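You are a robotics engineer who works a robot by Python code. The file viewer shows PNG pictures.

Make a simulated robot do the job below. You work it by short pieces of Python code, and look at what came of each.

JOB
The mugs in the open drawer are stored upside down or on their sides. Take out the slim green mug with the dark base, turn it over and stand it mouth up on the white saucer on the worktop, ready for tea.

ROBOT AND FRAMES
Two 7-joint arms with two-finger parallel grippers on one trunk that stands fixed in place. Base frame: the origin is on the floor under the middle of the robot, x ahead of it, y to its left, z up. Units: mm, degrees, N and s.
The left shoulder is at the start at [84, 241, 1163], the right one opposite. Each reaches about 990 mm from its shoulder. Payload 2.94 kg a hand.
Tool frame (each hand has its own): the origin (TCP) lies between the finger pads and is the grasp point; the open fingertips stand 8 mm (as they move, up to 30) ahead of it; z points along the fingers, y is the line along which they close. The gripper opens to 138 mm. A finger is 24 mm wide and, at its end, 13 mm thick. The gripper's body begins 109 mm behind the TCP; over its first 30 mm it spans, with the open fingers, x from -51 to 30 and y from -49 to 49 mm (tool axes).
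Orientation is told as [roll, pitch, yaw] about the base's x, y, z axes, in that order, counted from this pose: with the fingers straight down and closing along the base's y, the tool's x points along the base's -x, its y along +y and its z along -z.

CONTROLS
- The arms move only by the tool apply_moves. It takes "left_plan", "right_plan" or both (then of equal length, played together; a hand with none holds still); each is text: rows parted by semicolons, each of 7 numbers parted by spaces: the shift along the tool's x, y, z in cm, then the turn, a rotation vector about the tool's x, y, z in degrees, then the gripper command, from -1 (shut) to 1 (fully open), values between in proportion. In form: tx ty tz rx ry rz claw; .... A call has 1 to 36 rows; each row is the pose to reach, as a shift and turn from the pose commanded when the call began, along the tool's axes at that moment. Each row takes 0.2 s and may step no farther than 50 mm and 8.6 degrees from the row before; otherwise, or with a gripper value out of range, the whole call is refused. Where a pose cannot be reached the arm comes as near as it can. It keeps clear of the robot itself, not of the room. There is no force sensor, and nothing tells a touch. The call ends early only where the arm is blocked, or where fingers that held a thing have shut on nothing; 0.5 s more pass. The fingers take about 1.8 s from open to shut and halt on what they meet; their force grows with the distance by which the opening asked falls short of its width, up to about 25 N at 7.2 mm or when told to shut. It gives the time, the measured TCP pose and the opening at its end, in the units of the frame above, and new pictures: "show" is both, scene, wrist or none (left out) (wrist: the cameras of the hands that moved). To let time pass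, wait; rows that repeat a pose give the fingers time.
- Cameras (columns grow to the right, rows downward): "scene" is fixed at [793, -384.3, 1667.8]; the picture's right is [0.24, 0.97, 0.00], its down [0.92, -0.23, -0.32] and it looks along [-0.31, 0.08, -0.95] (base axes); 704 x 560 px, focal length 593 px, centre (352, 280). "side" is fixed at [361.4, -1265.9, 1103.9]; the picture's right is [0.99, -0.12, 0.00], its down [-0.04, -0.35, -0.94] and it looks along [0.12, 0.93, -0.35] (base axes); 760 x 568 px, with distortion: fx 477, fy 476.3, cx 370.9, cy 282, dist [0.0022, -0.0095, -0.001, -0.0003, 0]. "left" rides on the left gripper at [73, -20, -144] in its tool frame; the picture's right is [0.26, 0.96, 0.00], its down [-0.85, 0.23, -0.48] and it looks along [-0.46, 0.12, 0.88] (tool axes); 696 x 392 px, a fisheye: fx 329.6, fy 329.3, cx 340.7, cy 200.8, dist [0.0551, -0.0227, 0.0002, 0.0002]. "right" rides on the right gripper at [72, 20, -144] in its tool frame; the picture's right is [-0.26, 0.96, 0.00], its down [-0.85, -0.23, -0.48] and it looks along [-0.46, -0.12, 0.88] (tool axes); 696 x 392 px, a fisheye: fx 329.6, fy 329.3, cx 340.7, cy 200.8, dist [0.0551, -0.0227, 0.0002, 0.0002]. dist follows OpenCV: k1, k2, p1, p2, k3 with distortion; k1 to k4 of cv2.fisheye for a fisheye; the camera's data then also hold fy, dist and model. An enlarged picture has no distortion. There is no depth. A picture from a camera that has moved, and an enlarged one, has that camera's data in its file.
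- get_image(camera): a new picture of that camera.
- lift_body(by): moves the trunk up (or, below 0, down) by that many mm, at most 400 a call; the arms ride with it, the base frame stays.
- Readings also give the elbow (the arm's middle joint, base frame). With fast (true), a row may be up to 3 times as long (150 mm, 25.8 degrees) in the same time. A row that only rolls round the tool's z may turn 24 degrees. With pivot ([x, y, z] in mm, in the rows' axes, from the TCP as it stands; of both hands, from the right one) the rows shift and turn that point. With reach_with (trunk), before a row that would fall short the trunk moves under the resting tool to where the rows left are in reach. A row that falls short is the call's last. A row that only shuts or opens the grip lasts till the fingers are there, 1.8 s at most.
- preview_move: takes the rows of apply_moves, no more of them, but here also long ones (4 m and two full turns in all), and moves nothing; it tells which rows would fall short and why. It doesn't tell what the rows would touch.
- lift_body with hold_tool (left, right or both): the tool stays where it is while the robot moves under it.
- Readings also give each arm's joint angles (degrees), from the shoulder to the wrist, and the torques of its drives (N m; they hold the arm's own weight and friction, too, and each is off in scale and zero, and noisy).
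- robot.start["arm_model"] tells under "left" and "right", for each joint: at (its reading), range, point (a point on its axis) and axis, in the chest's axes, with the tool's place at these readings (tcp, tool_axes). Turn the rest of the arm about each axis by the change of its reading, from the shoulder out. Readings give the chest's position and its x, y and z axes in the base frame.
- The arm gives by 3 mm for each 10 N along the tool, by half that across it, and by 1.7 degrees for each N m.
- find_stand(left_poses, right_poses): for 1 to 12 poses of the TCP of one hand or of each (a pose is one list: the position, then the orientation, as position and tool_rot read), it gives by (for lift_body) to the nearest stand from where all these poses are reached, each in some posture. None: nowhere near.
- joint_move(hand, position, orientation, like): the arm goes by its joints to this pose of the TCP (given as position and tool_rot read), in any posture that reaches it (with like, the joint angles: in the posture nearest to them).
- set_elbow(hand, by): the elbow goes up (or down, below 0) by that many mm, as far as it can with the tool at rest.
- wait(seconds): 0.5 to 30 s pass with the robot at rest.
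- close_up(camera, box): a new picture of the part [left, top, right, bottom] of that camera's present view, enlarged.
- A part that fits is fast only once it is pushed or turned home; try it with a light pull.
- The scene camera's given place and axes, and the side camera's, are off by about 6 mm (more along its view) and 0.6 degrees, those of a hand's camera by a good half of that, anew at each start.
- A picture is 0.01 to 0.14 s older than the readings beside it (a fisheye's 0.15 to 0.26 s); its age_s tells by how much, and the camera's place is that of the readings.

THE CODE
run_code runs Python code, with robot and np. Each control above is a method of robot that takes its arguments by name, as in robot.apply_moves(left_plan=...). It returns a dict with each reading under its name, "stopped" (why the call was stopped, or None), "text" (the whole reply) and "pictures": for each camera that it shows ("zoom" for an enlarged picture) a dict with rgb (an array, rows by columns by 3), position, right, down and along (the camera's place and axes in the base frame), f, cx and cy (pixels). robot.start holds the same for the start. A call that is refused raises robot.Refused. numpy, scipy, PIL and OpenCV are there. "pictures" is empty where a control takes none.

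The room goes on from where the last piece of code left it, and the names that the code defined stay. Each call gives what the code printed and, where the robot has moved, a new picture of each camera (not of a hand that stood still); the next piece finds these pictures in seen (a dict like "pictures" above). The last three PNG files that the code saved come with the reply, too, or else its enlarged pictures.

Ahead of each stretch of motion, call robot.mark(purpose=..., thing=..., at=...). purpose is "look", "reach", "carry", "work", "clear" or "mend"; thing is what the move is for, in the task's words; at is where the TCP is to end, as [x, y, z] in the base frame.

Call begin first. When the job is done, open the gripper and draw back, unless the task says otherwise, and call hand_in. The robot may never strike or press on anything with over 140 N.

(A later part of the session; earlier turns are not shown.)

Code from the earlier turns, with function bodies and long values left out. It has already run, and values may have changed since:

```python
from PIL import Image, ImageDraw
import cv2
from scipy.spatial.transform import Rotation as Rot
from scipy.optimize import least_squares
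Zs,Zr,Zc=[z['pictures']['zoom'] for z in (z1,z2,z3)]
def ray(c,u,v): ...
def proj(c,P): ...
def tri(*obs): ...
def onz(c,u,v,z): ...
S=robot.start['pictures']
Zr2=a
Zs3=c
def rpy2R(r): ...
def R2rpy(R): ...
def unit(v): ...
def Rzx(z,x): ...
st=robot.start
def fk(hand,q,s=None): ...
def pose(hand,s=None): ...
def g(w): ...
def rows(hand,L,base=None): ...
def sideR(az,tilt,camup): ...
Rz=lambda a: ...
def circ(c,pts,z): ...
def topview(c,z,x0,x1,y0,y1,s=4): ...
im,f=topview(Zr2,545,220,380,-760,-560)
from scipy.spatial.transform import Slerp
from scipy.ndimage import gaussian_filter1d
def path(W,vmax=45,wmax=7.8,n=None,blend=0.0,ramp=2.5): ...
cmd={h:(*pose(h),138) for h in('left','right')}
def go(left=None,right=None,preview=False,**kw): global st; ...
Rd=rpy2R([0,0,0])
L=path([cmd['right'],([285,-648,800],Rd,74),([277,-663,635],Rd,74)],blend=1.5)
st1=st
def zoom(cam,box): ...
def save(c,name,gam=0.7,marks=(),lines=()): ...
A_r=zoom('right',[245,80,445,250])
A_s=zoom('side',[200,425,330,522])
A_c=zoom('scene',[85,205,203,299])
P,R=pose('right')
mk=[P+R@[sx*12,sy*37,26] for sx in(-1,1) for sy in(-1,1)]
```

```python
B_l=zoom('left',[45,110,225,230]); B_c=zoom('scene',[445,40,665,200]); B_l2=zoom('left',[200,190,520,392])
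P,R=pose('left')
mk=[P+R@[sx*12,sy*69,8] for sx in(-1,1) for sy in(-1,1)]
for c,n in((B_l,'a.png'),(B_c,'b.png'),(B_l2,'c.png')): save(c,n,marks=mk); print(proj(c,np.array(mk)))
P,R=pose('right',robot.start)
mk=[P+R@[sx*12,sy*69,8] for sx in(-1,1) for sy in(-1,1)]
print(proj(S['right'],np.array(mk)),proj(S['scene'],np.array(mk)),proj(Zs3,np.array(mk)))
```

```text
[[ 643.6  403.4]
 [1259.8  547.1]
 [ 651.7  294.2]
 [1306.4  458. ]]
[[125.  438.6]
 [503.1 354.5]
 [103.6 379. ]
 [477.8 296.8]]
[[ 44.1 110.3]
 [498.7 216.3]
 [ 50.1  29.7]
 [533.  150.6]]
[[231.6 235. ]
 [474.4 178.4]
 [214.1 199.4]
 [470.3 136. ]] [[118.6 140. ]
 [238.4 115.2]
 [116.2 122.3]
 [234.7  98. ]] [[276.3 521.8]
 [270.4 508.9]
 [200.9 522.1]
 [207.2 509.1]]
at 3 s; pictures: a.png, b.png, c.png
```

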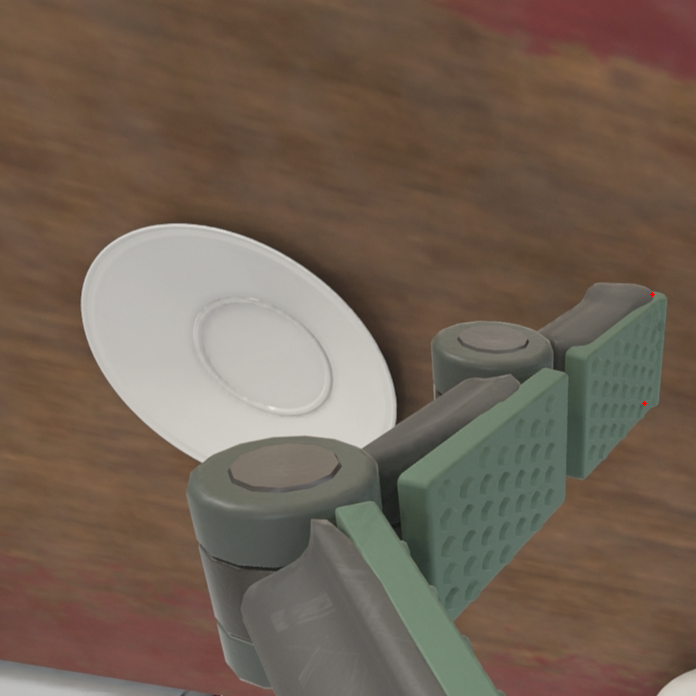

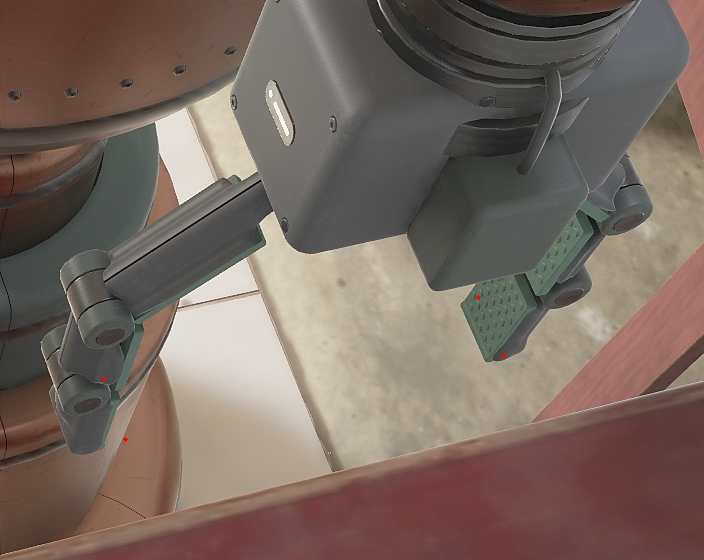

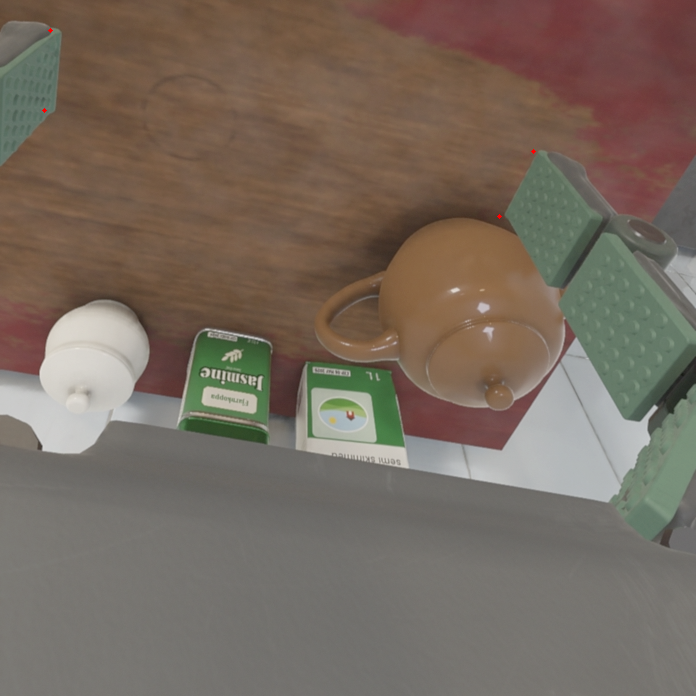

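```python
s0=robot.start
def T(hand,s,x,y,zk): 
    P,R=pose(hand,s)
    return lambda V: P+R@np.array([x,y,V[zk][0] if isinstance(zk,str) else zk])
OBS=[]
def ob(cam,c,u,v,p,sig=2): OBS.append((cam,c,u,v,p,sig))
V0={'green':[279,-662,546],'flower':[340,-600,536],'saucer':[688,-458,835],'tip74':[26.],'cA':[245,-772,585],'w2':[390,-654,540],'knob':[860,-180,900],'hdl':[272,-712,525]}
for cam,c,u,v in(('side',Z_side240,314,219),('right',Zr2,295,277),('scene',Zc,347,275),('right',A_r,344,268),('side',A_s,406,333),('scene',A_c,412,322)): ob(cam,c,u,v,'green')
for cam,c,u,v in(('right',Zr2,558,458),('side',A_s,661,198)): ob(cam,c,u,v,'flower')
for cam,c,u,v,s in(('side',Z_side430,382,312,2),('scene',Z_scene200,350,279,2),('right',S['right'],409,286,0.7),('left',B_l,262,356,2)): ob(cam,c,u,v,'saucer',s)
for cam,c,u,v,s in(('side',Zs,484,351,2),('right',Zr,277,483,2),('right',A_r,484,632,4)): ob(cam,c,u,v,'w2',s)
for cam,c,u,v,s in(('left',B_l2,77,403,2),('scene',S['scene'],531,513,1)): ob(cam,c,u,v,'knob',s)
h=11.3
for (x,y,u,v) in((-h,-37,151,492),(h,-37,104,378),(h,37,526,267),(-h,37,551,397)): ob('right',A_r,u,v,T('right',st1,x,y,'tip74'),2.5)
ob('side',A_s,439,55,T('right',st1,-h,37,'tip74'),2.5)
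ob('scene',A_c,225,313,T('right',st1,-h,-37,'tip74'),2.5); ob('scene',A_c,216,247,T('right',st1,h,-37,'tip74'),2.5)
for (x,y,u,v) in((-h,-69,55,112),(h,-69,61,30),(h,69,539,150),(-h,69,505,215)): ob('left',B_l2,u,v,T('left',st1,x,y,8),2)
for (x,y,u,v) in((h,69,461,303),(-h,69,486,360)): ob('scene',B_c,u,v,T('left',st1,x,y,8),2.5)
ob('side',Zs3,467,465,T('left',s0,h,69,8),2)
for (x,y,u,v) in((-h,-69,229,234),(h,-69,212,200),(h,69,465,136),(-h,69,469,177)): ob('right',S['right'],u,v,T('right',s0,x,y,8),1.5)
ob('side',Zs3,239,517,T('right',s0,0,-80,8),3)
CAMS=['scene','side','left','right']
def corr(c,e):
    M=np.stack([c['right'],c['down'],c['along']],1); M2=M@Rot.from_rotvec(np.radians(e[3:])).as_matrix()
    d=dict(c); d['position']=np.array(c['position'])+M@e[:3]; d['right'],d['down'],d['along']=M2.T; return d
def ba(verbose=True):
    global E,V
    keys=list(V0); 
    def un(x):
        E={c:x[6*i:6*i+6] for i,c in enumerate(CAMS)}; V={};k=24
        for n in keys: V[n]=x[k:k+len(V0[n])];k+=len(V0[n])
        return E,V
    def f(x):
        E,V=un(x); r=[]
        for cam,c,u,v,p,s in OBS:
            r+=list((proj(corr(c,E[cam]),V[p] if isinstance(p,str) else p(V))[0]-[u,v])/s)
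        for c in CAMS:
            k=1 if c in('scene','side') else .55
            r+=list(E[c]/(k*np.array([4,4,7,.4,.4,.4])))
        return np.array(r)
    r=least_squares(f,np.r_[np.zeros(24),np.concatenate([np.array(V0[n],float) for n in keys])],loss='soft_l1')
    E,V=un(r.x); sd=un(np.sqrt(np.diag(np.linalg.pinv(r.jac.T@r.jac))))[1]
    if verbose:
        for c in CAMS: print(c,np.round(E[c],2).tolist())
        for n in keys: print(n,V[n],sd[n])
        print(r.fun[:-24])
ba()
C=lambda cam,c: corr(c,E[cam])
zg=V['green'][2]
print('top',circ(C('right',A_r),[(223,260),(345,146),(466,262),(342,382),(260,177),(430,345)],zg-2))
print('dark',circ(C('right',A_r),[(264,268),(345,189),(425,266),(344,348)],zg),circ(C('right',Zr2),[(231,272),(290,208),(359,280),(298,346)],zg))
print('handle +x top edge at corner',tri((C('right',A_r),145,279),(C('side',A_s),411,485),(C('scene',A_c),297,385)))
print('handle root',tri((C('side',A_s),392,470),(C('scene',A_c),336,358)))
print('white1',circ(C('right',Zr2),[(73,495),(175,391),(303,520),(205,633),(100,420)],548))
print('flower',circ(C('right',Zr2),[(432,385),(540,272),(668,400),(565,528),(460,305)],532))
```

```text
code11:43: RuntimeWarning: invalid value encountered in sqrt
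  E,V=un(r.x); sd=un(np.sqrt(np.diag(np.linalg.pinv(r.jac.T@r.jac))))[1]
scene [4.07, -3.55, 5.72, 0.15, 0.2, 0.42]
side [-1.39, 0.04, 5.47, -0.03, 0.09, 0.07]
left [-2.29, 0.14, -1.15, -0.04, -0.03, -0.06]
right [1.24, 1.01, -2.39, 0.21, 0.05, 0.16]
green [ 276.8 -659.5  545.7] [0.5 0.5 1.4]
flower [ 345.  -604.7  535.8] [0.7 0.9 1.6]
saucer [ 685.1 -453.9  837.8] [0.9 1.1 1.1]
tip74 [24.2] [1.1]
cA [ 248.6 -751.3  590.5] [ 0. nan  0.]
w2 [ 389.4 -650.9  538.5] [1.  1.3 1.8]
knob [ 873.  -183.7  918.8] [1.8 1.4 2.6]
hdl [ 329.  -699.8  546.1] [0. 0. 0.]
[ 0.3  0.1 -0.5 -0.6 -0.2  0.   0.8  0.1 -0.1  0.1 -0.2  0.1 -0.  -0.
  0.  -0.   0.1  0.6 -0.2 -0.9  0.6  4.5  0.   0.3 -0.2 -0.2  1.1  0.2
 -1.  -0.   0.   0.  -0.  -0.  -1.  -0.8 -0.2  0.8 -0.2  1.2 -0.7 -2.2
  0.  -0.6  0.2 -0.3  0.2  0.6 -0.3 -2.4 -0.1  0.9 -0.2  0.9  0.5 -0.8
  0.4  0.7  0.1 -0.3 -0.  -0.   0.8 -0.4  1.2  0.2  0.6  0.6  0.7 -0.4
 -0.8 -0.3]
top (array([ 277.6, -660.1,   27.6]), np.float64(0.21168083015727746))
dark (array([ 277.4, -659.9,   18.3]), np.float64(0.15025010193751598)) (array([ 277.5, -659.4,   18.4]), np.float64(0.08977977021858408))
handle +x top edge at corner (array([ 277.9, -704.5,  532.1]), array([7.8, 5.1, 5.2]))
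handle root (array([ 275. , -690.3,  529.5]), array([0.9, 0.9]))
white1 (array([ 329.8, -716.5,   34.9]), np.float64(0.31590424530958927))
flower (array([ 329.8, -602.3,   36.3]), np.float64(0.4986510916205802))
at 3 s; pictures: none, as the robot has not moved
```

```python
del V0['cA'],V0['hdl']
for z in (520,524,528,532):
    print(z,'+x edge',onz(C('right',A_r),190,280,z),onz(C('scene',A_c),322,382,z),' -x edge',onz(C('right',A_r),190,228,z),onz(C('scene',A_c),313,348,z))
print('foot', tri((C('side',Z_side240),314,210),(C('right',A_r),344,272),(C('scene',Zc),346,271)))
H_c=zoom('scene',[122,240,182,288]); H_r=zoom('right',[268,90,348,170]); H_s=zoom('side',[238,472,308,524])
ring=lambda c,r,z,n=60:[[c[0]+r*np.cos(a),c[1]+r*np.sin(a),z] for a in np.linspace(0,2*np.pi,n)]
G=np.array([277.3,-659.8]); hd=np.array([np.cos(np.radians(-98)),np.sin(np.radians(-98))]); hn=np.array([-hd[1],hd[0]])
ln=[[[*(G+hd*r+hn*s*6.5),527] for r in range(30,56,5)] for s in(-1,1)]
for cam,c,n in(('scene',H_c,'a.png'),('right',H_r,'b.png'),('side',H_s,'c.png')): save(C(cam,c),n,gam=0.55,lines=ln)
```

```text
520 +x edge [ 277.1 -699.9  520. ] [ 279.2 -698.9  520. ]  -x edge [ 264.6 -695.6  520. ] [ 266.  -700.3  520. ]
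524 +x edge [ 276. -699.  524.] [ 281.  -697.8  524. ]  -x edge [ 263.7 -694.8  524. ] [ 267.8 -699.1  524. ]
528 +x edge [ 274.9 -698.1  528. ] [ 282.8 -696.7  528. ]  -x edge [ 262.8 -694.   528. ] [ 269.6 -698.   528. ]
532 +x edge [ 273.8 -697.3  532. ] [ 284.6 -695.6  532. ]  -x edge [ 261.9 -693.2  532. ] [ 271.5 -696.9  532. ]
foot (array([ 276.6, -659.4,  548.1]), array([0.3, 0.5, 0.7]))
at 3 s; pictures: a.png, b.png, c.png
```

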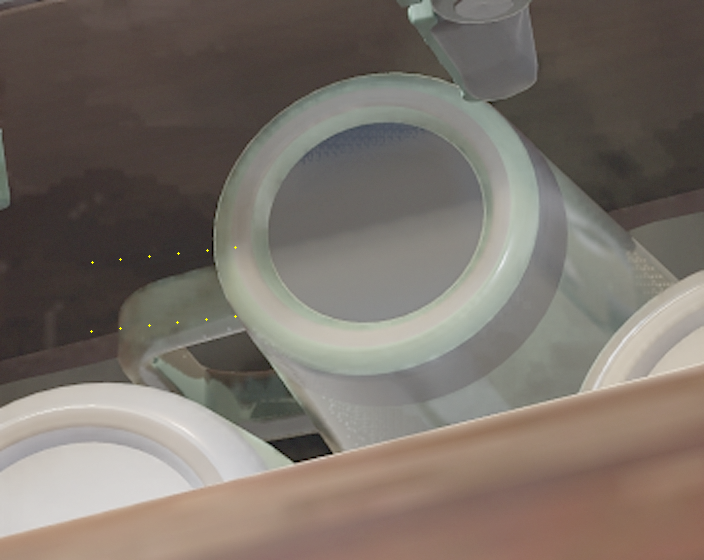

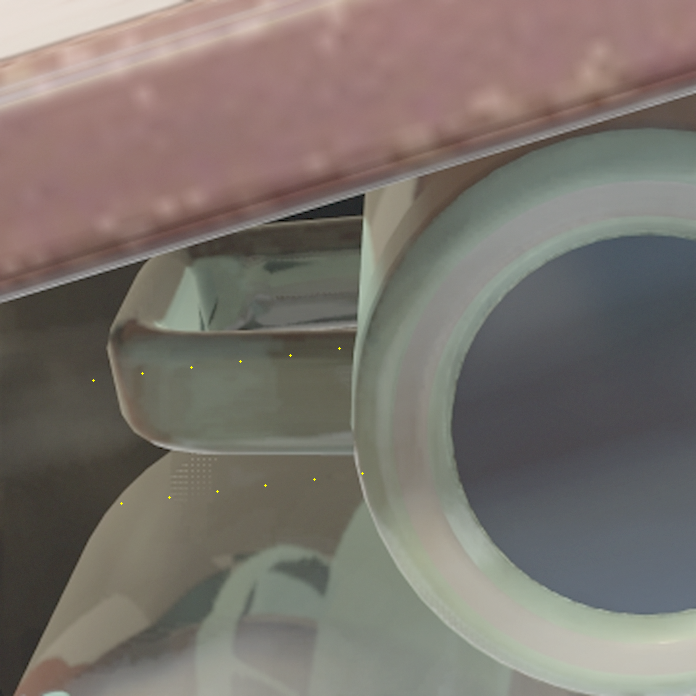

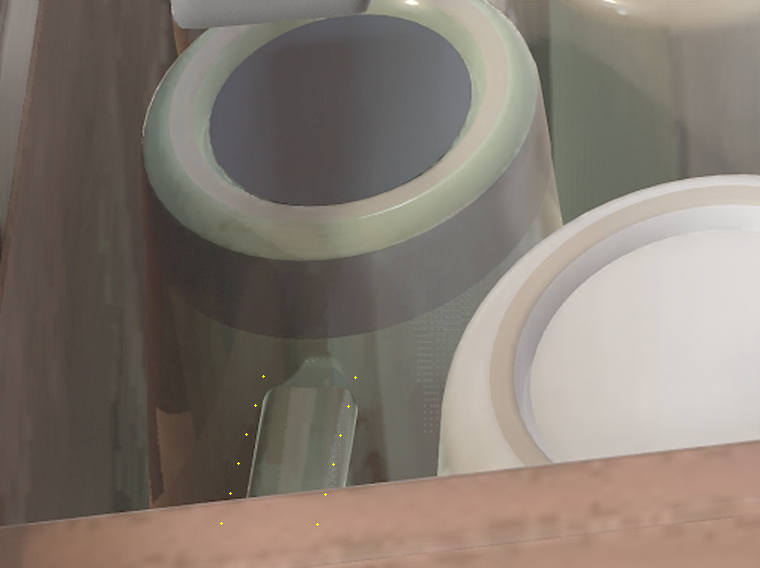

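```python
robot.mark(purpose="reach",thing="slim green mug with the dark base",at=[276.8,-659.6,554.5])
L=path([cmd['right'],([276.8,-659.6,595],Rd,74),([276.8,-659.6,554.5],Rd,74)],vmax=20,blend=0.4,ramp=2)
r=go(right=L)
D_r=zoom('right',[245,110,445,280]); D_s=zoom('side',[228,452,324,524]); D_c=zoom('scene',[110,228,200,300])
for c,n in((D_r,'a.png'),(D_s,'b.png'),(D_c,'c.png')): save(c,n,gam=.6)
```

```text
time_s: 5.4
left_position: [501.4, -97.3, 1098.9]
left_tool_rot: [0.0, -0.1, 0.0]
left_grip_width: 137.9
left_joint angles: [99.4, 22.2, -47.1, 98.6, 98.7, -115.0, 99.5]
left_joint torques: [18.52, 6.87, 8.13, -0.35, -1.09, -0.05, 0.03]
left_elbow: [454.9, 227.1, 1206.2]
right_position: [276.2, -659.5, 553.0]
right_tool_rot: [-0.2, 0.1, 0.0]
right_grip_width: 74.1
right_joint angles: [21.0, 92.1, -80.4, 99.0, 75.3, -24.2, 22.6]
right_joint torques: [6.97, 22.06, 6.59, -0.04, -0.31, -0.01, -0.04]
right_elbow: [118.5, -620.6, 1130.5]
right joints allow a turn about the tool's z of: [150.0, -200.0]
trunk travel left (down, up): [-314.0, 420.0]
chest position: [39.6, -0.4, 1145.2]
chest axes: [[0.994, 0.0001, -0.1097], [0.0, 1.0, 0.0005], [0.1097, -0.0005, 0.994]]
at 5 s; pictures: scene, right, side, a.png, b.png, c.png
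```

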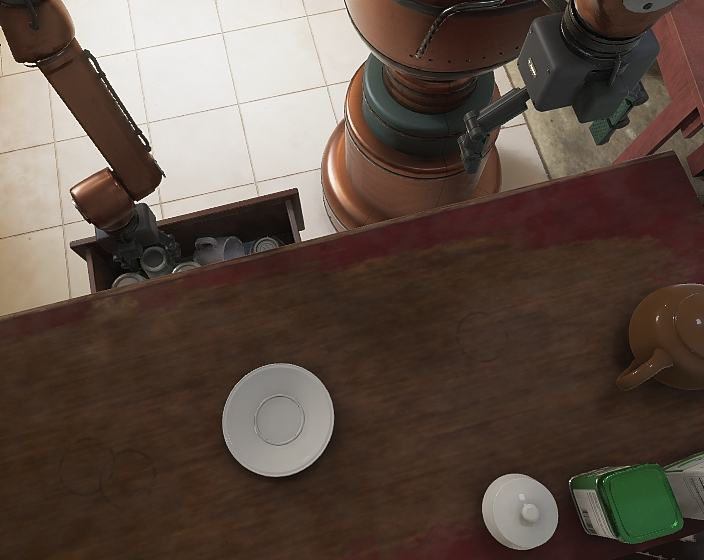

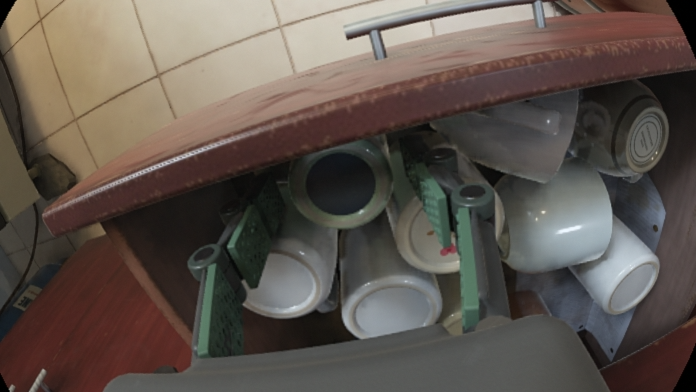

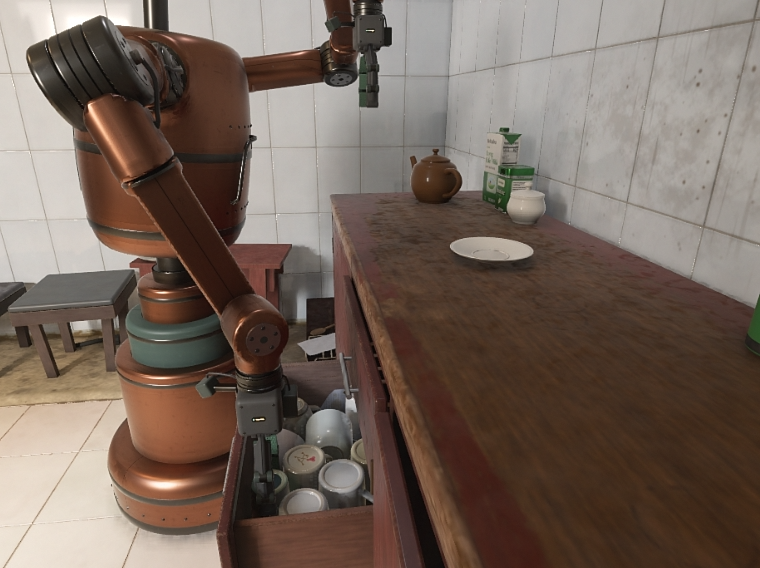

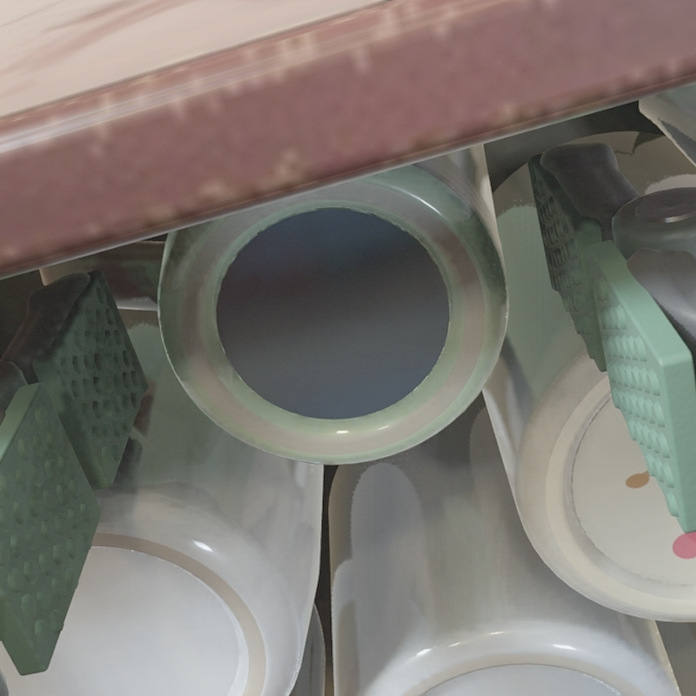

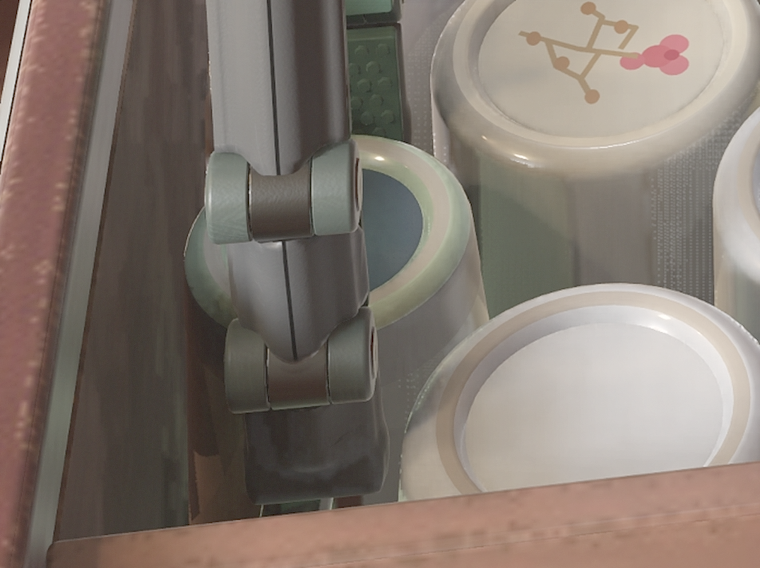

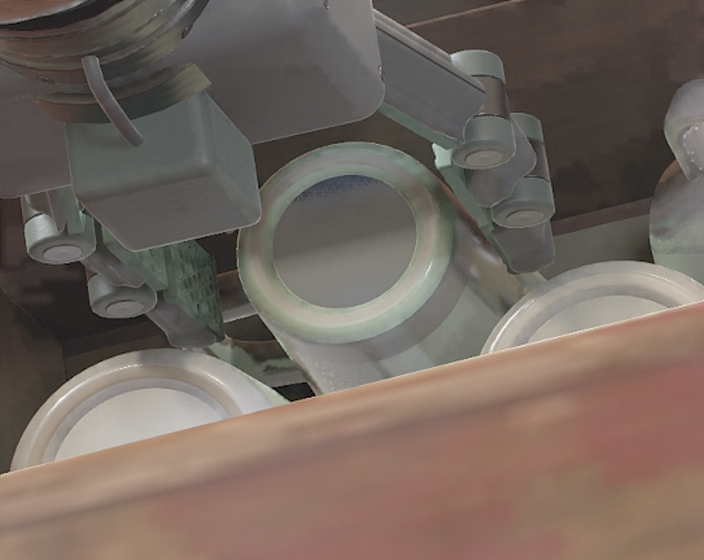

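```python
st2=st
print(circ(C('right',D_r),[(217,312),(335,208),(450,313),(333,418)],545.7))
P,R,_=cmd['right']
r=go(right=[(P,R,0)])
F_r=zoom('right',[245,110,445,280]); F_c=zoom('scene',[110,228,200,300])
for c,n in((F_r,'a.png'),(F_c,'c.png')): save(c,n,gam=.6)
```

```text
(array([ 276.1, -659.1,   18.3]), np.float64(0.03699103984883578))
time_s: 6.5
left_position: [501.4, -97.2, 1098.9]
left_tool_rot: [0.0, -0.1, 0.0]
left_grip_width: 137.9
left_joint angles: [99.4, 22.2, -47.1, 98.6, 98.7, -115.0, 99.5]
left_joint torques: [18.29, 7.12, 8.46, 0.25, -1.09, 0.02, 0.09]
left_elbow: [454.9, 227.1, 1206.2]
right_position: [276.3, -659.5, 553.1]
right_tool_rot: [-0.1, -0.1, 0.1]
right_grip_width: 57.4
right_joint angles: [20.9, 92.1, -80.4, 98.9, 75.6, -24.1, 22.3]
right_joint torques: [6.2, 22.87, 6.03, -0.31, -0.31, -0.25, 0.03]
right_elbow: [118.5, -620.6, 1130.5]
right joints allow a turn about the tool's z of: [150.0, -200.0]
trunk travel left (down, up): [-314.0, 420.0]
chest position: [39.6, -0.3, 1145.2]
chest axes: [[0.994, 0.0001, -0.1097], [0.0, 1.0, 0.0004], [0.1097, -0.0003, 0.994]]
at 7 s; pictures: scene, right, side, a.png, c.png
```

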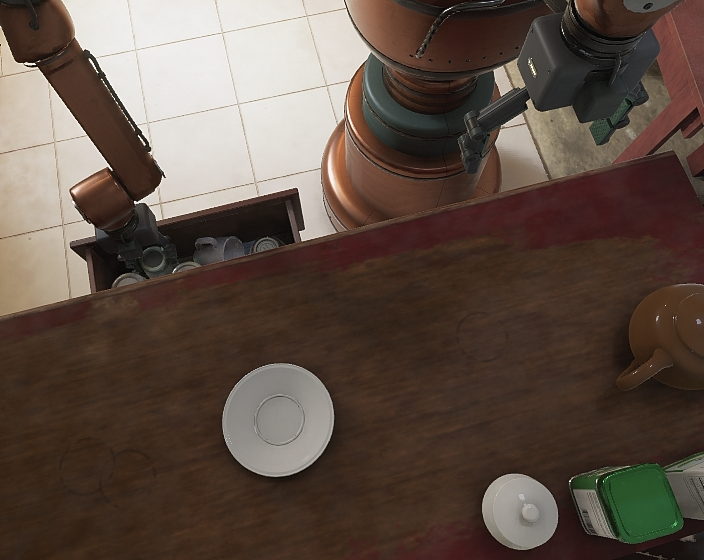

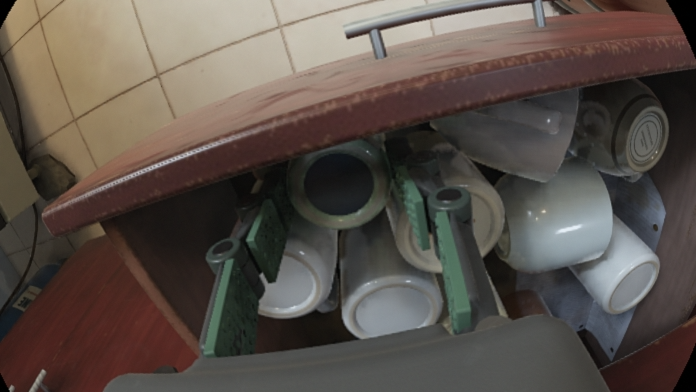

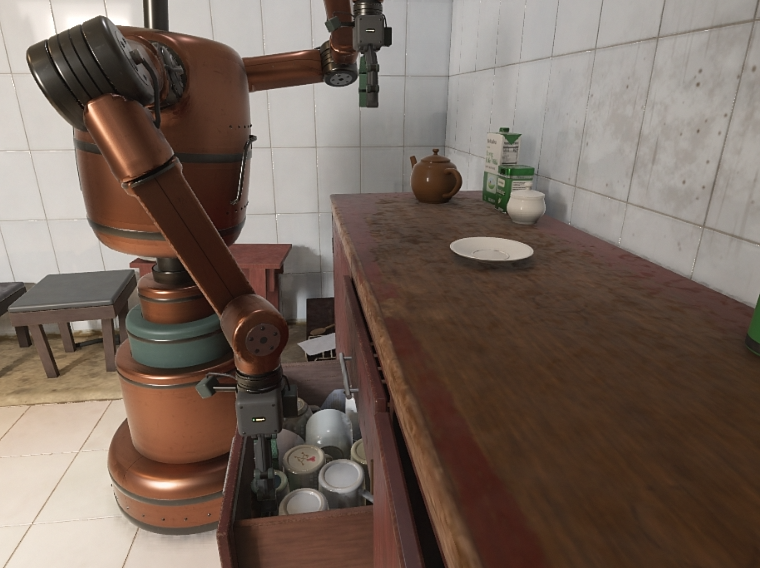

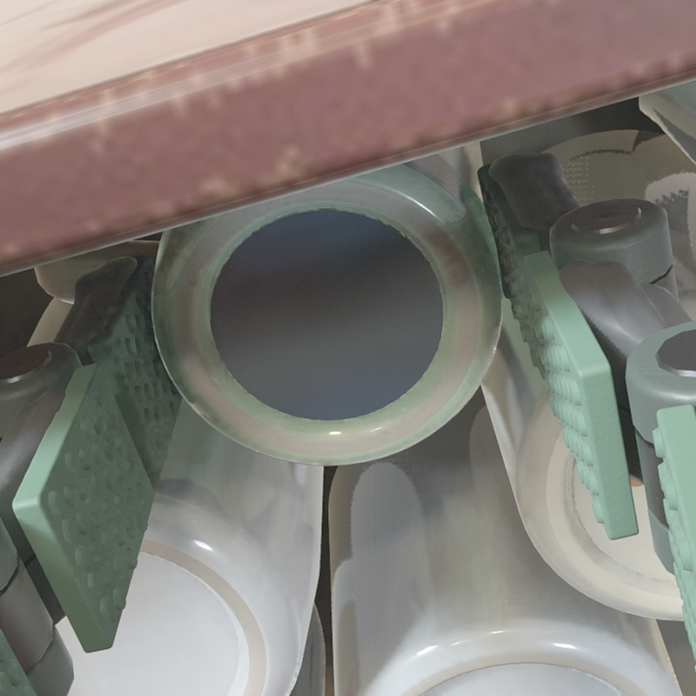

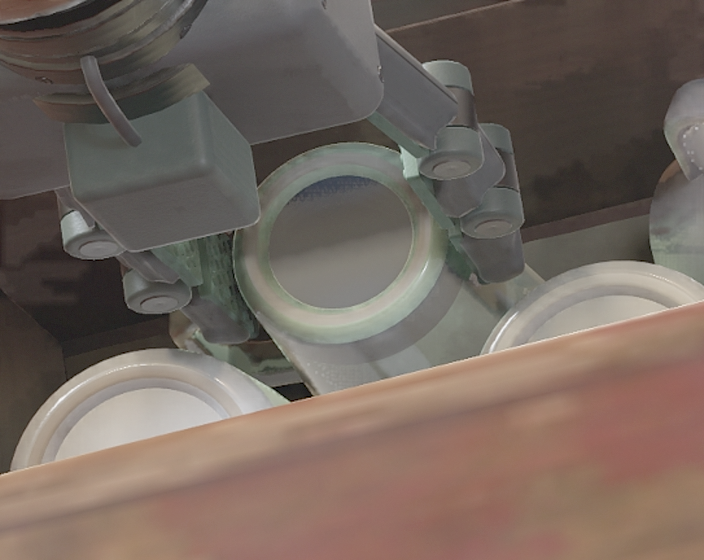

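```python
robot.mark(purpose="carry",thing="slim green mug with the dark base",at=[285,-659,760])
L=path([cmd['right'],([278.5,-659.6,665],Rd,0),([285,-659,760],Rd,0)],vmax=24,blend=0.8,ramp=3)
print(len(L)); r=go(right=L); st3=st
G_r=zoom('right',[245,60,445,260]); G_s=zoom('side',[195,370,335,475]); G_c=zoom('scene',[80,180,220,292])
for c,n in((G_r,'a.png'),(G_s,'b.png'),(G_c,'c.png')): save(c,n,gam=.7)
```

```text
12
time_s: 8.7
left_position: [501.3, -97.3, 1098.9]
left_tool_rot: [0.0, -0.1, 0.0]
left_grip_width: 137.9
left_joint angles: [99.4, 22.2, -47.2, 98.6, 98.7, -115.0, 99.5]
left_joint torques: [18.19, 7.39, 8.45, 0.67, -1.09, 0.02, 0.09]
left_elbow: [457.8, 227.1, 1207.9]
right_position: [281.3, -660.1, 706.5]
right_tool_rot: [-0.3, -0.1, 0.1]
right_grip_width: 17.1
right_joint angles: [24.4, 112.7, -75.2, 116.0, 89.7, -30.4, 14.2]
right_joint torques: [7.23, 21.38, 7.69, -1.37, -0.44, 0.02, -0.05]
right_elbow: [86.4, -608.4, 1260.9]
right joints allow a turn about the tool's z of: [150.0, -180.0]
trunk travel left (down, up): [-315.0, 419.0]
chest position: [39.6, -0.4, 1145.2]
chest axes: [[0.994, 0.0001, -0.1098], [0.0, 1.0, 0.0004], [0.1098, -0.0004, 0.994]]
stopped in row 9 (right hand): the held thing left the tool; the commanded pose is now the measured one
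at 9 s; pictures: scene, right, side, a.png, b.png, c.png
```

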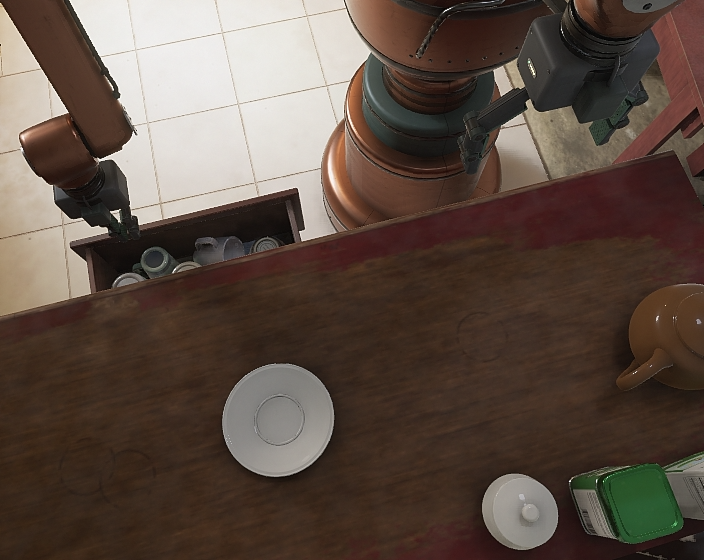

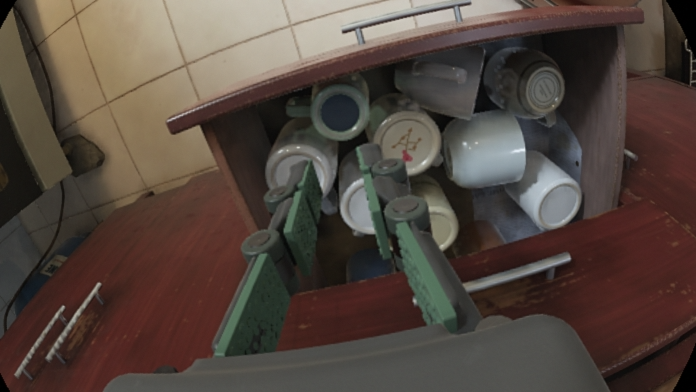

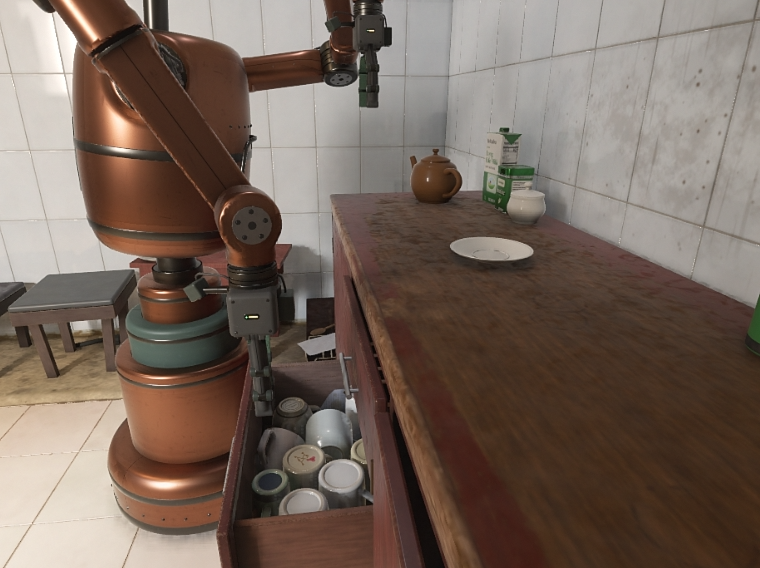

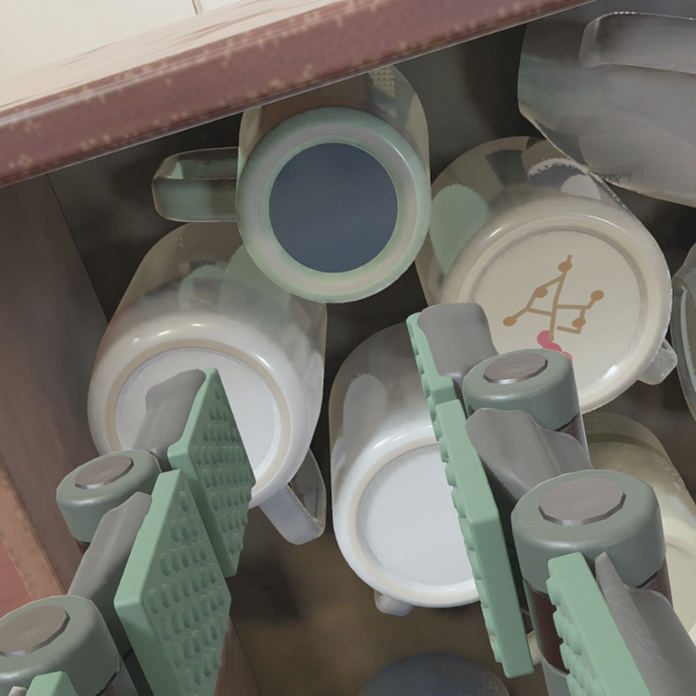

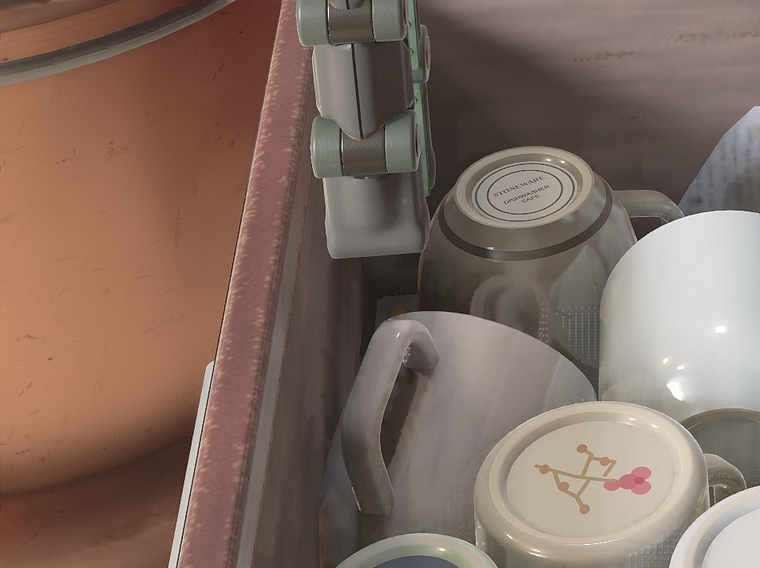

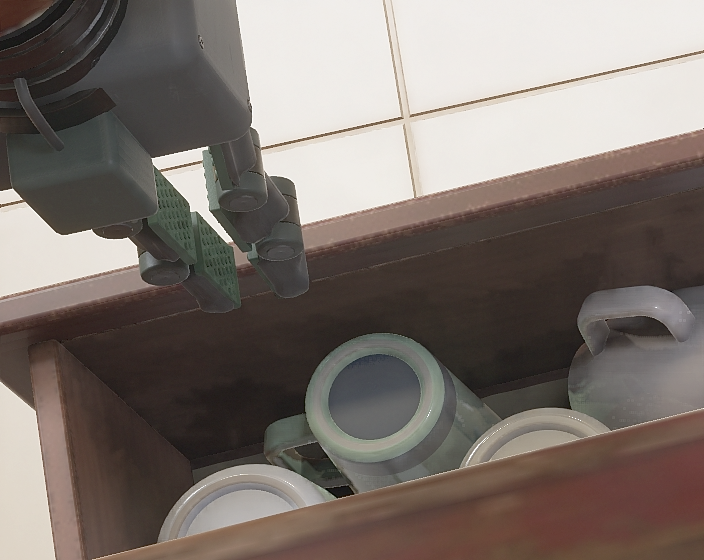

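```python
cmd['right']=(*pose('right'),0)
N_s=zoom('side',[220,370,400,540]); N_c=zoom('scene',[90,210,220,310]); N_r=zoom('right',[275,55,395,175])
def diff(a,b):
    A=cv2.cvtColor(a['rgb'],cv2.COLOR_RGB2GRAY);B=cv2.cvtColor(b['rgb'],cv2.COLOR_RGB2GRAY)
    return (255*(np.stack([A,B,B],2)/255.)**.6).astype(np.uint8)
Image.fromarray(diff(Zs,N_s)).save('a.png');Image.fromarray(diff(Zc,N_c)).save('b.png'); save(N_r,'c.png',gam=.55)
print(G_r['age_s'],G_c['age_s'])
for l in L: print(l[0],l[2])
```

```text
0.223 0.041
[ 276.9 -659.6  558.3] 0.0
[ 277.  -659.6  569.8] 0.0
[ 277.3 -659.6  588.9] 0.0
[ 277.7 -659.6  611.7] 0.0
[ 278.1 -659.6  634.6] 0.0
[ 278.6 -659.6  657.4] 0.0
[ 279.7 -659.5  680.2] 0.0
[ 281.1 -659.4  703.1] 0.0
[ 282.7 -659.2  725.9] 0.0
[ 284.  -659.1  744.8] 0.0
[ 284.7 -659.   756.2] 0.0
[ 285. -659.  760.] 0.0
at 9 s; pictures: a.png, b.png, c.png
```

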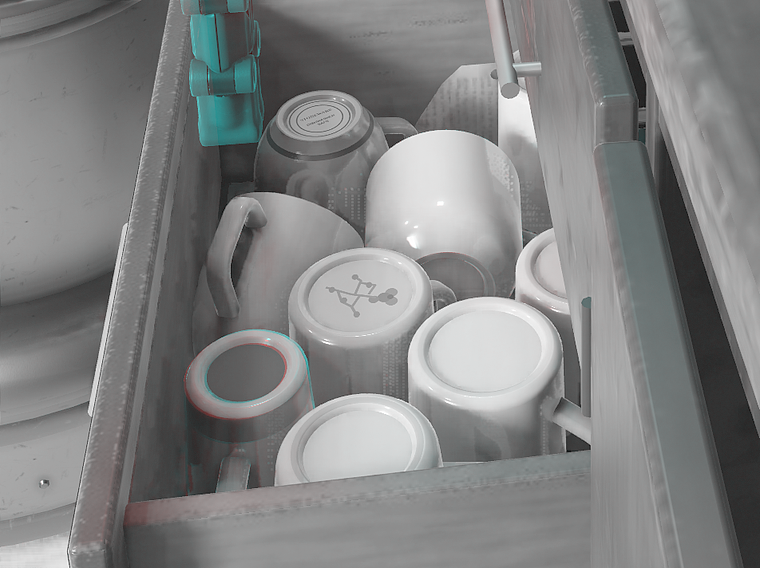

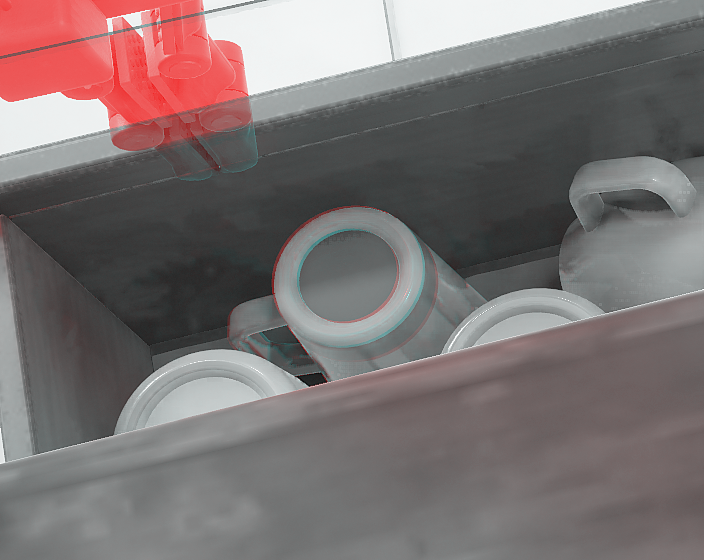

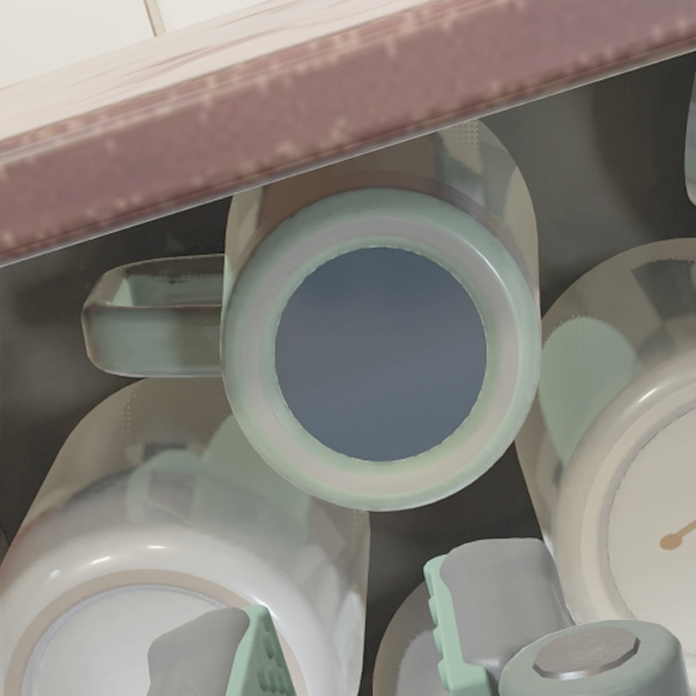

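```python
print(circ(C('right',N_r),[(275,355),(381,247),(487,355),(381,461)],545.7))
robot.mark(purpose="mend",thing="slim green mug with the dark base",at=[277.6,-658.8,555.5])
P,R,_=cmd['right']
L=path([(P,R,74),([277.6,-658.8,610],Rd,74),([277.6,-658.8,555.5],Rd,74)],vmax=20,blend=0.6,ramp=2.5)
r=go(right=L)
D_r=zoom('right',[245,110,445,280]); D_s=zoom('side',[228,452,324,524]); D_c=zoom('scene',[110,228,200,300])
for c,n in((D_r,'a.png'),(D_s,'b.png'),(D_c,'c.png')): save(c,n,gam=.6)
```

```text
(array([ 278.4, -657.1,   18.4]), np.float64(0.002039705428362737))
time_s: 11.6
left_position: [501.3, -97.3, 1099.0]
left_tool_rot: [0.0, -0.1, 0.0]
left_grip_width: 137.9
left_joint angles: [99.4, 22.2, -47.1, 98.6, 98.7, -115.0, 99.5]
left_joint torques: [18.94, 7.12, 8.31, -0.25, -1.05, -0.03, 0.02]
left_elbow: [457.8, 227.1, 1207.9]
right_position: [277.2, -657.6, 553.7]
right_tool_rot: [0.0, -0.2, 0.0]
right_grip_width: 73.7
right_joint angles: [18.8, 92.2, -77.5, 99.4, 75.0, -25.0, 22.6]
right_joint torques: [7.05, 21.68, 6.86, 0.32, -0.49, -0.04, 0.03]
right_elbow: [114.0, -621.3, 1127.3]
right joints allow a turn about the tool's z of: [150.0, -200.0]
trunk travel left (down, up): [-315.0, 419.0]
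chest position: [39.6, -0.4, 1145.2]
chest axes: [[0.994, 0.0, -0.1097], [0.0, 1.0, 0.0004], [0.1097, -0.0004, 0.994]]
at 12 s; pictures: scene, right, side, a.png, b.png, c.png
```

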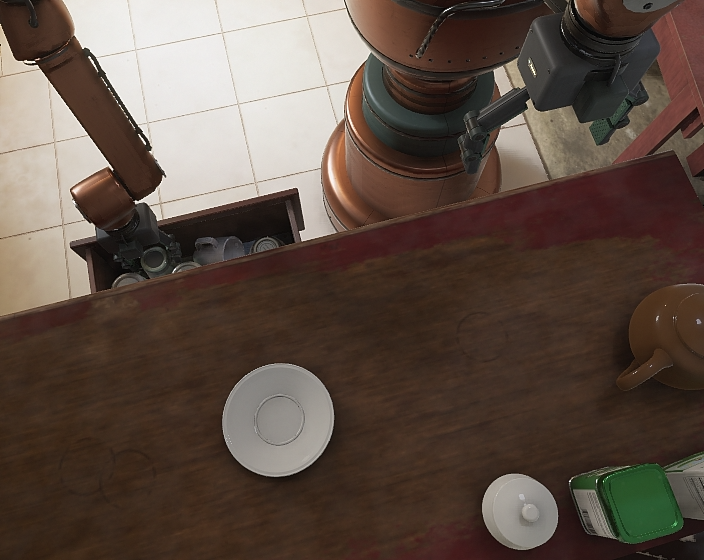

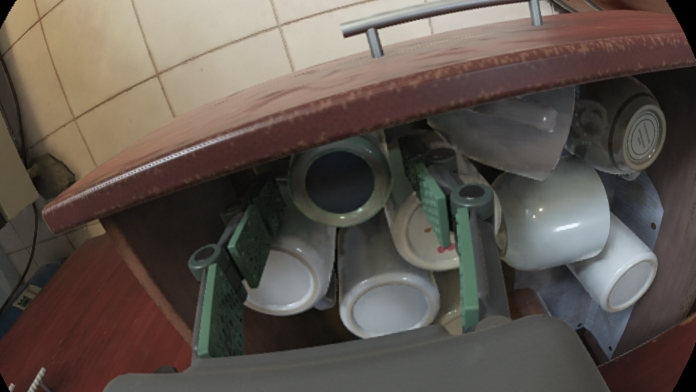

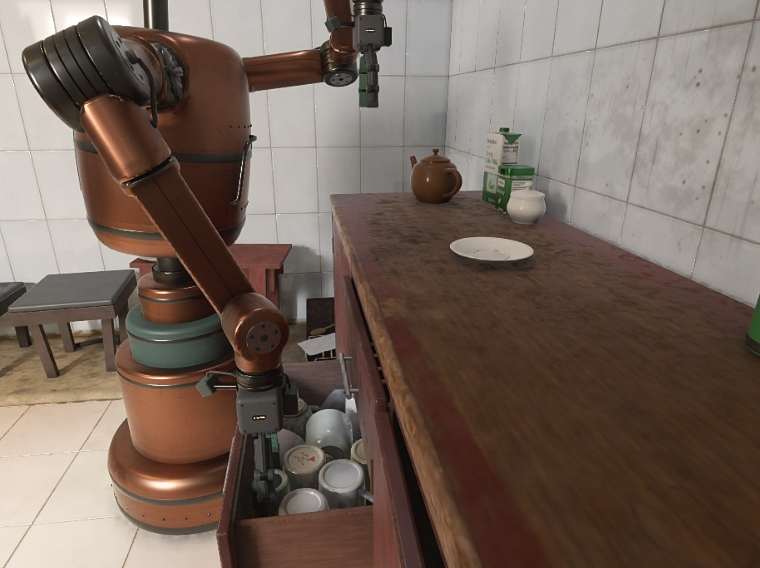

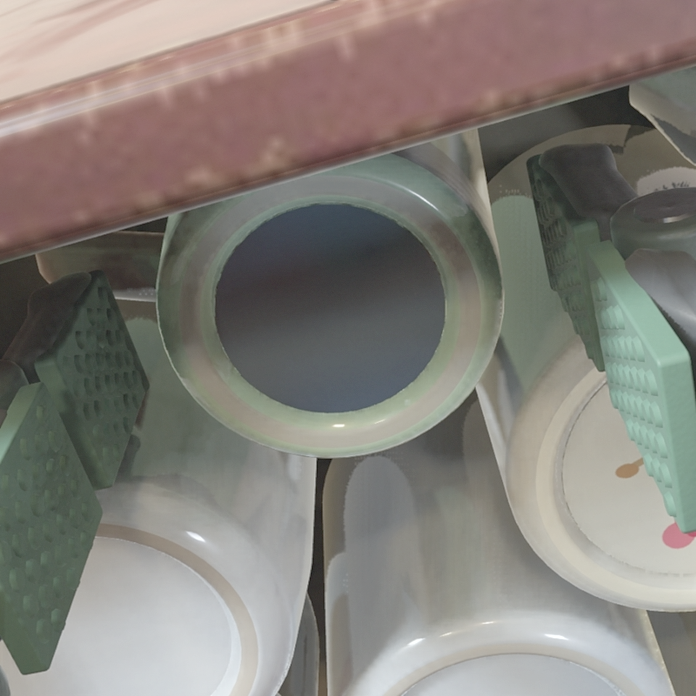

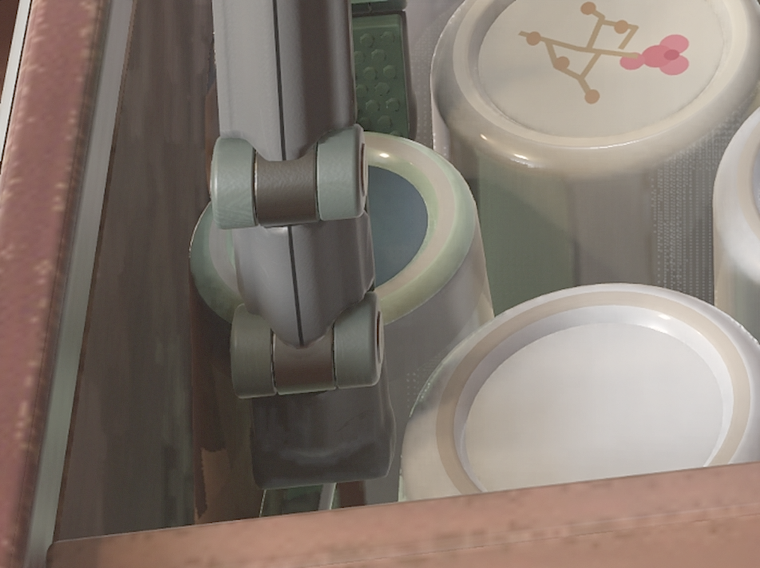

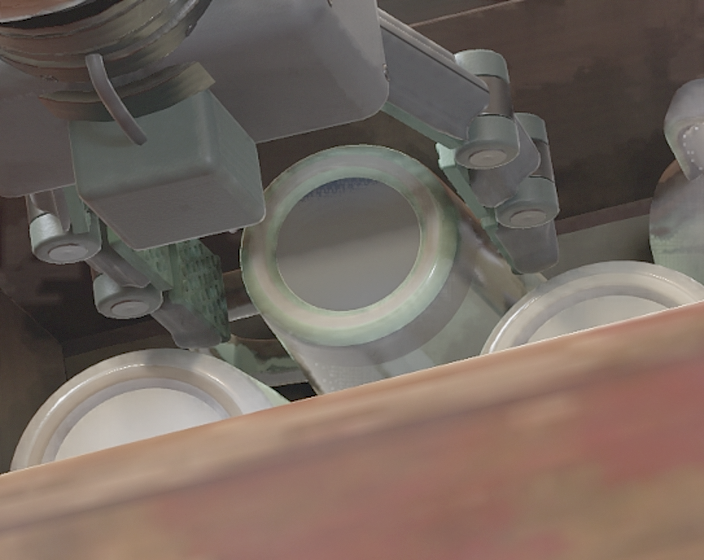

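```python
robot.mark(purpose="mend",thing="slim green mug with the dark base",at=[277.6,-658.8,567.5])
P,R,_=cmd['right']
r=go(right=[(P,R,0)]*3)
F1_r=zoom('right',[245,110,445,280]); F1_s=zoom('side',[228,452,324,524])
L=path([cmd['right'],(P+[0,0,12],Rd,0)],vmax=6,ramp=2)
r=go(right=L)
F2_r=zoom('right',[245,110,445,280]); F2_s=zoom('side',[228,452,324,524])
Image.fromarray(diff(F1_r,F2_r)).save('a.png');Image.fromarray(diff(F1_s,F2_s)).save('b.png'); save(F2_r,'c.png',gam=.55)
```

```text
time_s: 13.0
left_position: [501.3, -97.3, 1098.9]
left_tool_rot: [0.0, -0.1, 0.0]
left_grip_width: 137.9
left_joint angles: [99.4, 22.2, -47.1, 98.6, 98.7, -115.0, 99.5]
left_joint torques: [18.43, 7.76, 8.1, 0.11, -1.05, 0.02, 0.04]
left_elbow: [458.3, 225.3, 1206.0]
right_position: [277.3, -657.2, 555.8]
right_tool_rot: [0.1, -0.1, 0.0]
right_grip_width: 57.2
right_joint angles: [18.8, 92.2, -77.5, 99.4, 75.2, -25.0, 22.3]
right_joint torques: [7.92, 20.48, 6.99, 0.76, -0.47, 0.2, 0.03]
right_elbow: [114.0, -621.3, 1127.3]
right joints allow a turn about the tool's z of: [150.0, -200.0]
trunk travel left (down, up): [-315.0, 419.0]
chest position: [39.6, -0.4, 1145.2]
chest axes: [[0.994, 0.0, -0.1097], [0.0001, 1.0, 0.0004], [0.1097, -0.0004, 0.994]]
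time_s: 14.3
left_position: [501.5, -97.5, 1098.9]
left_tool_rot: [0.0, -0.1, 0.0]
left_grip_width: 137.9
left_joint angles: [99.5, 22.2, -47.1, 98.6, 98.7, -115.0, 99.5]
left_joint torques: [18.87, 6.93, 7.99, 0.55, -1.08, 0.05, 0.06]
left_elbow: [456.2, 227.2, 1206.1]
right_position: [277.7, -657.3, 568.0]
right_tool_rot: [0.1, 0.0, 0.1]
right_grip_width: 57.2
right_joint angles: [18.9, 93.9, -77.2, 101.0, 76.1, -25.3, 21.9]
right_joint torques: [8.29, 23.88, 7.22, -0.01, -0.41, -0.12, -0.03]
right_elbow: [109.8, -624.3, 1139.2]
right joints allow a turn about the tool's z of: [150.0, -200.0]
trunk travel left (down, up): [-315.0, 419.0]
chest position: [39.7, -0.6, 1145.2]
chest axes: [[0.9939, 0.0001, -0.1098], [-0.0001, 1.0, 0.0006], [0.1098, -0.0006, 0.9939]]
at 14 s; pictures: scene, right, side, a.png, b.png, c.png
```

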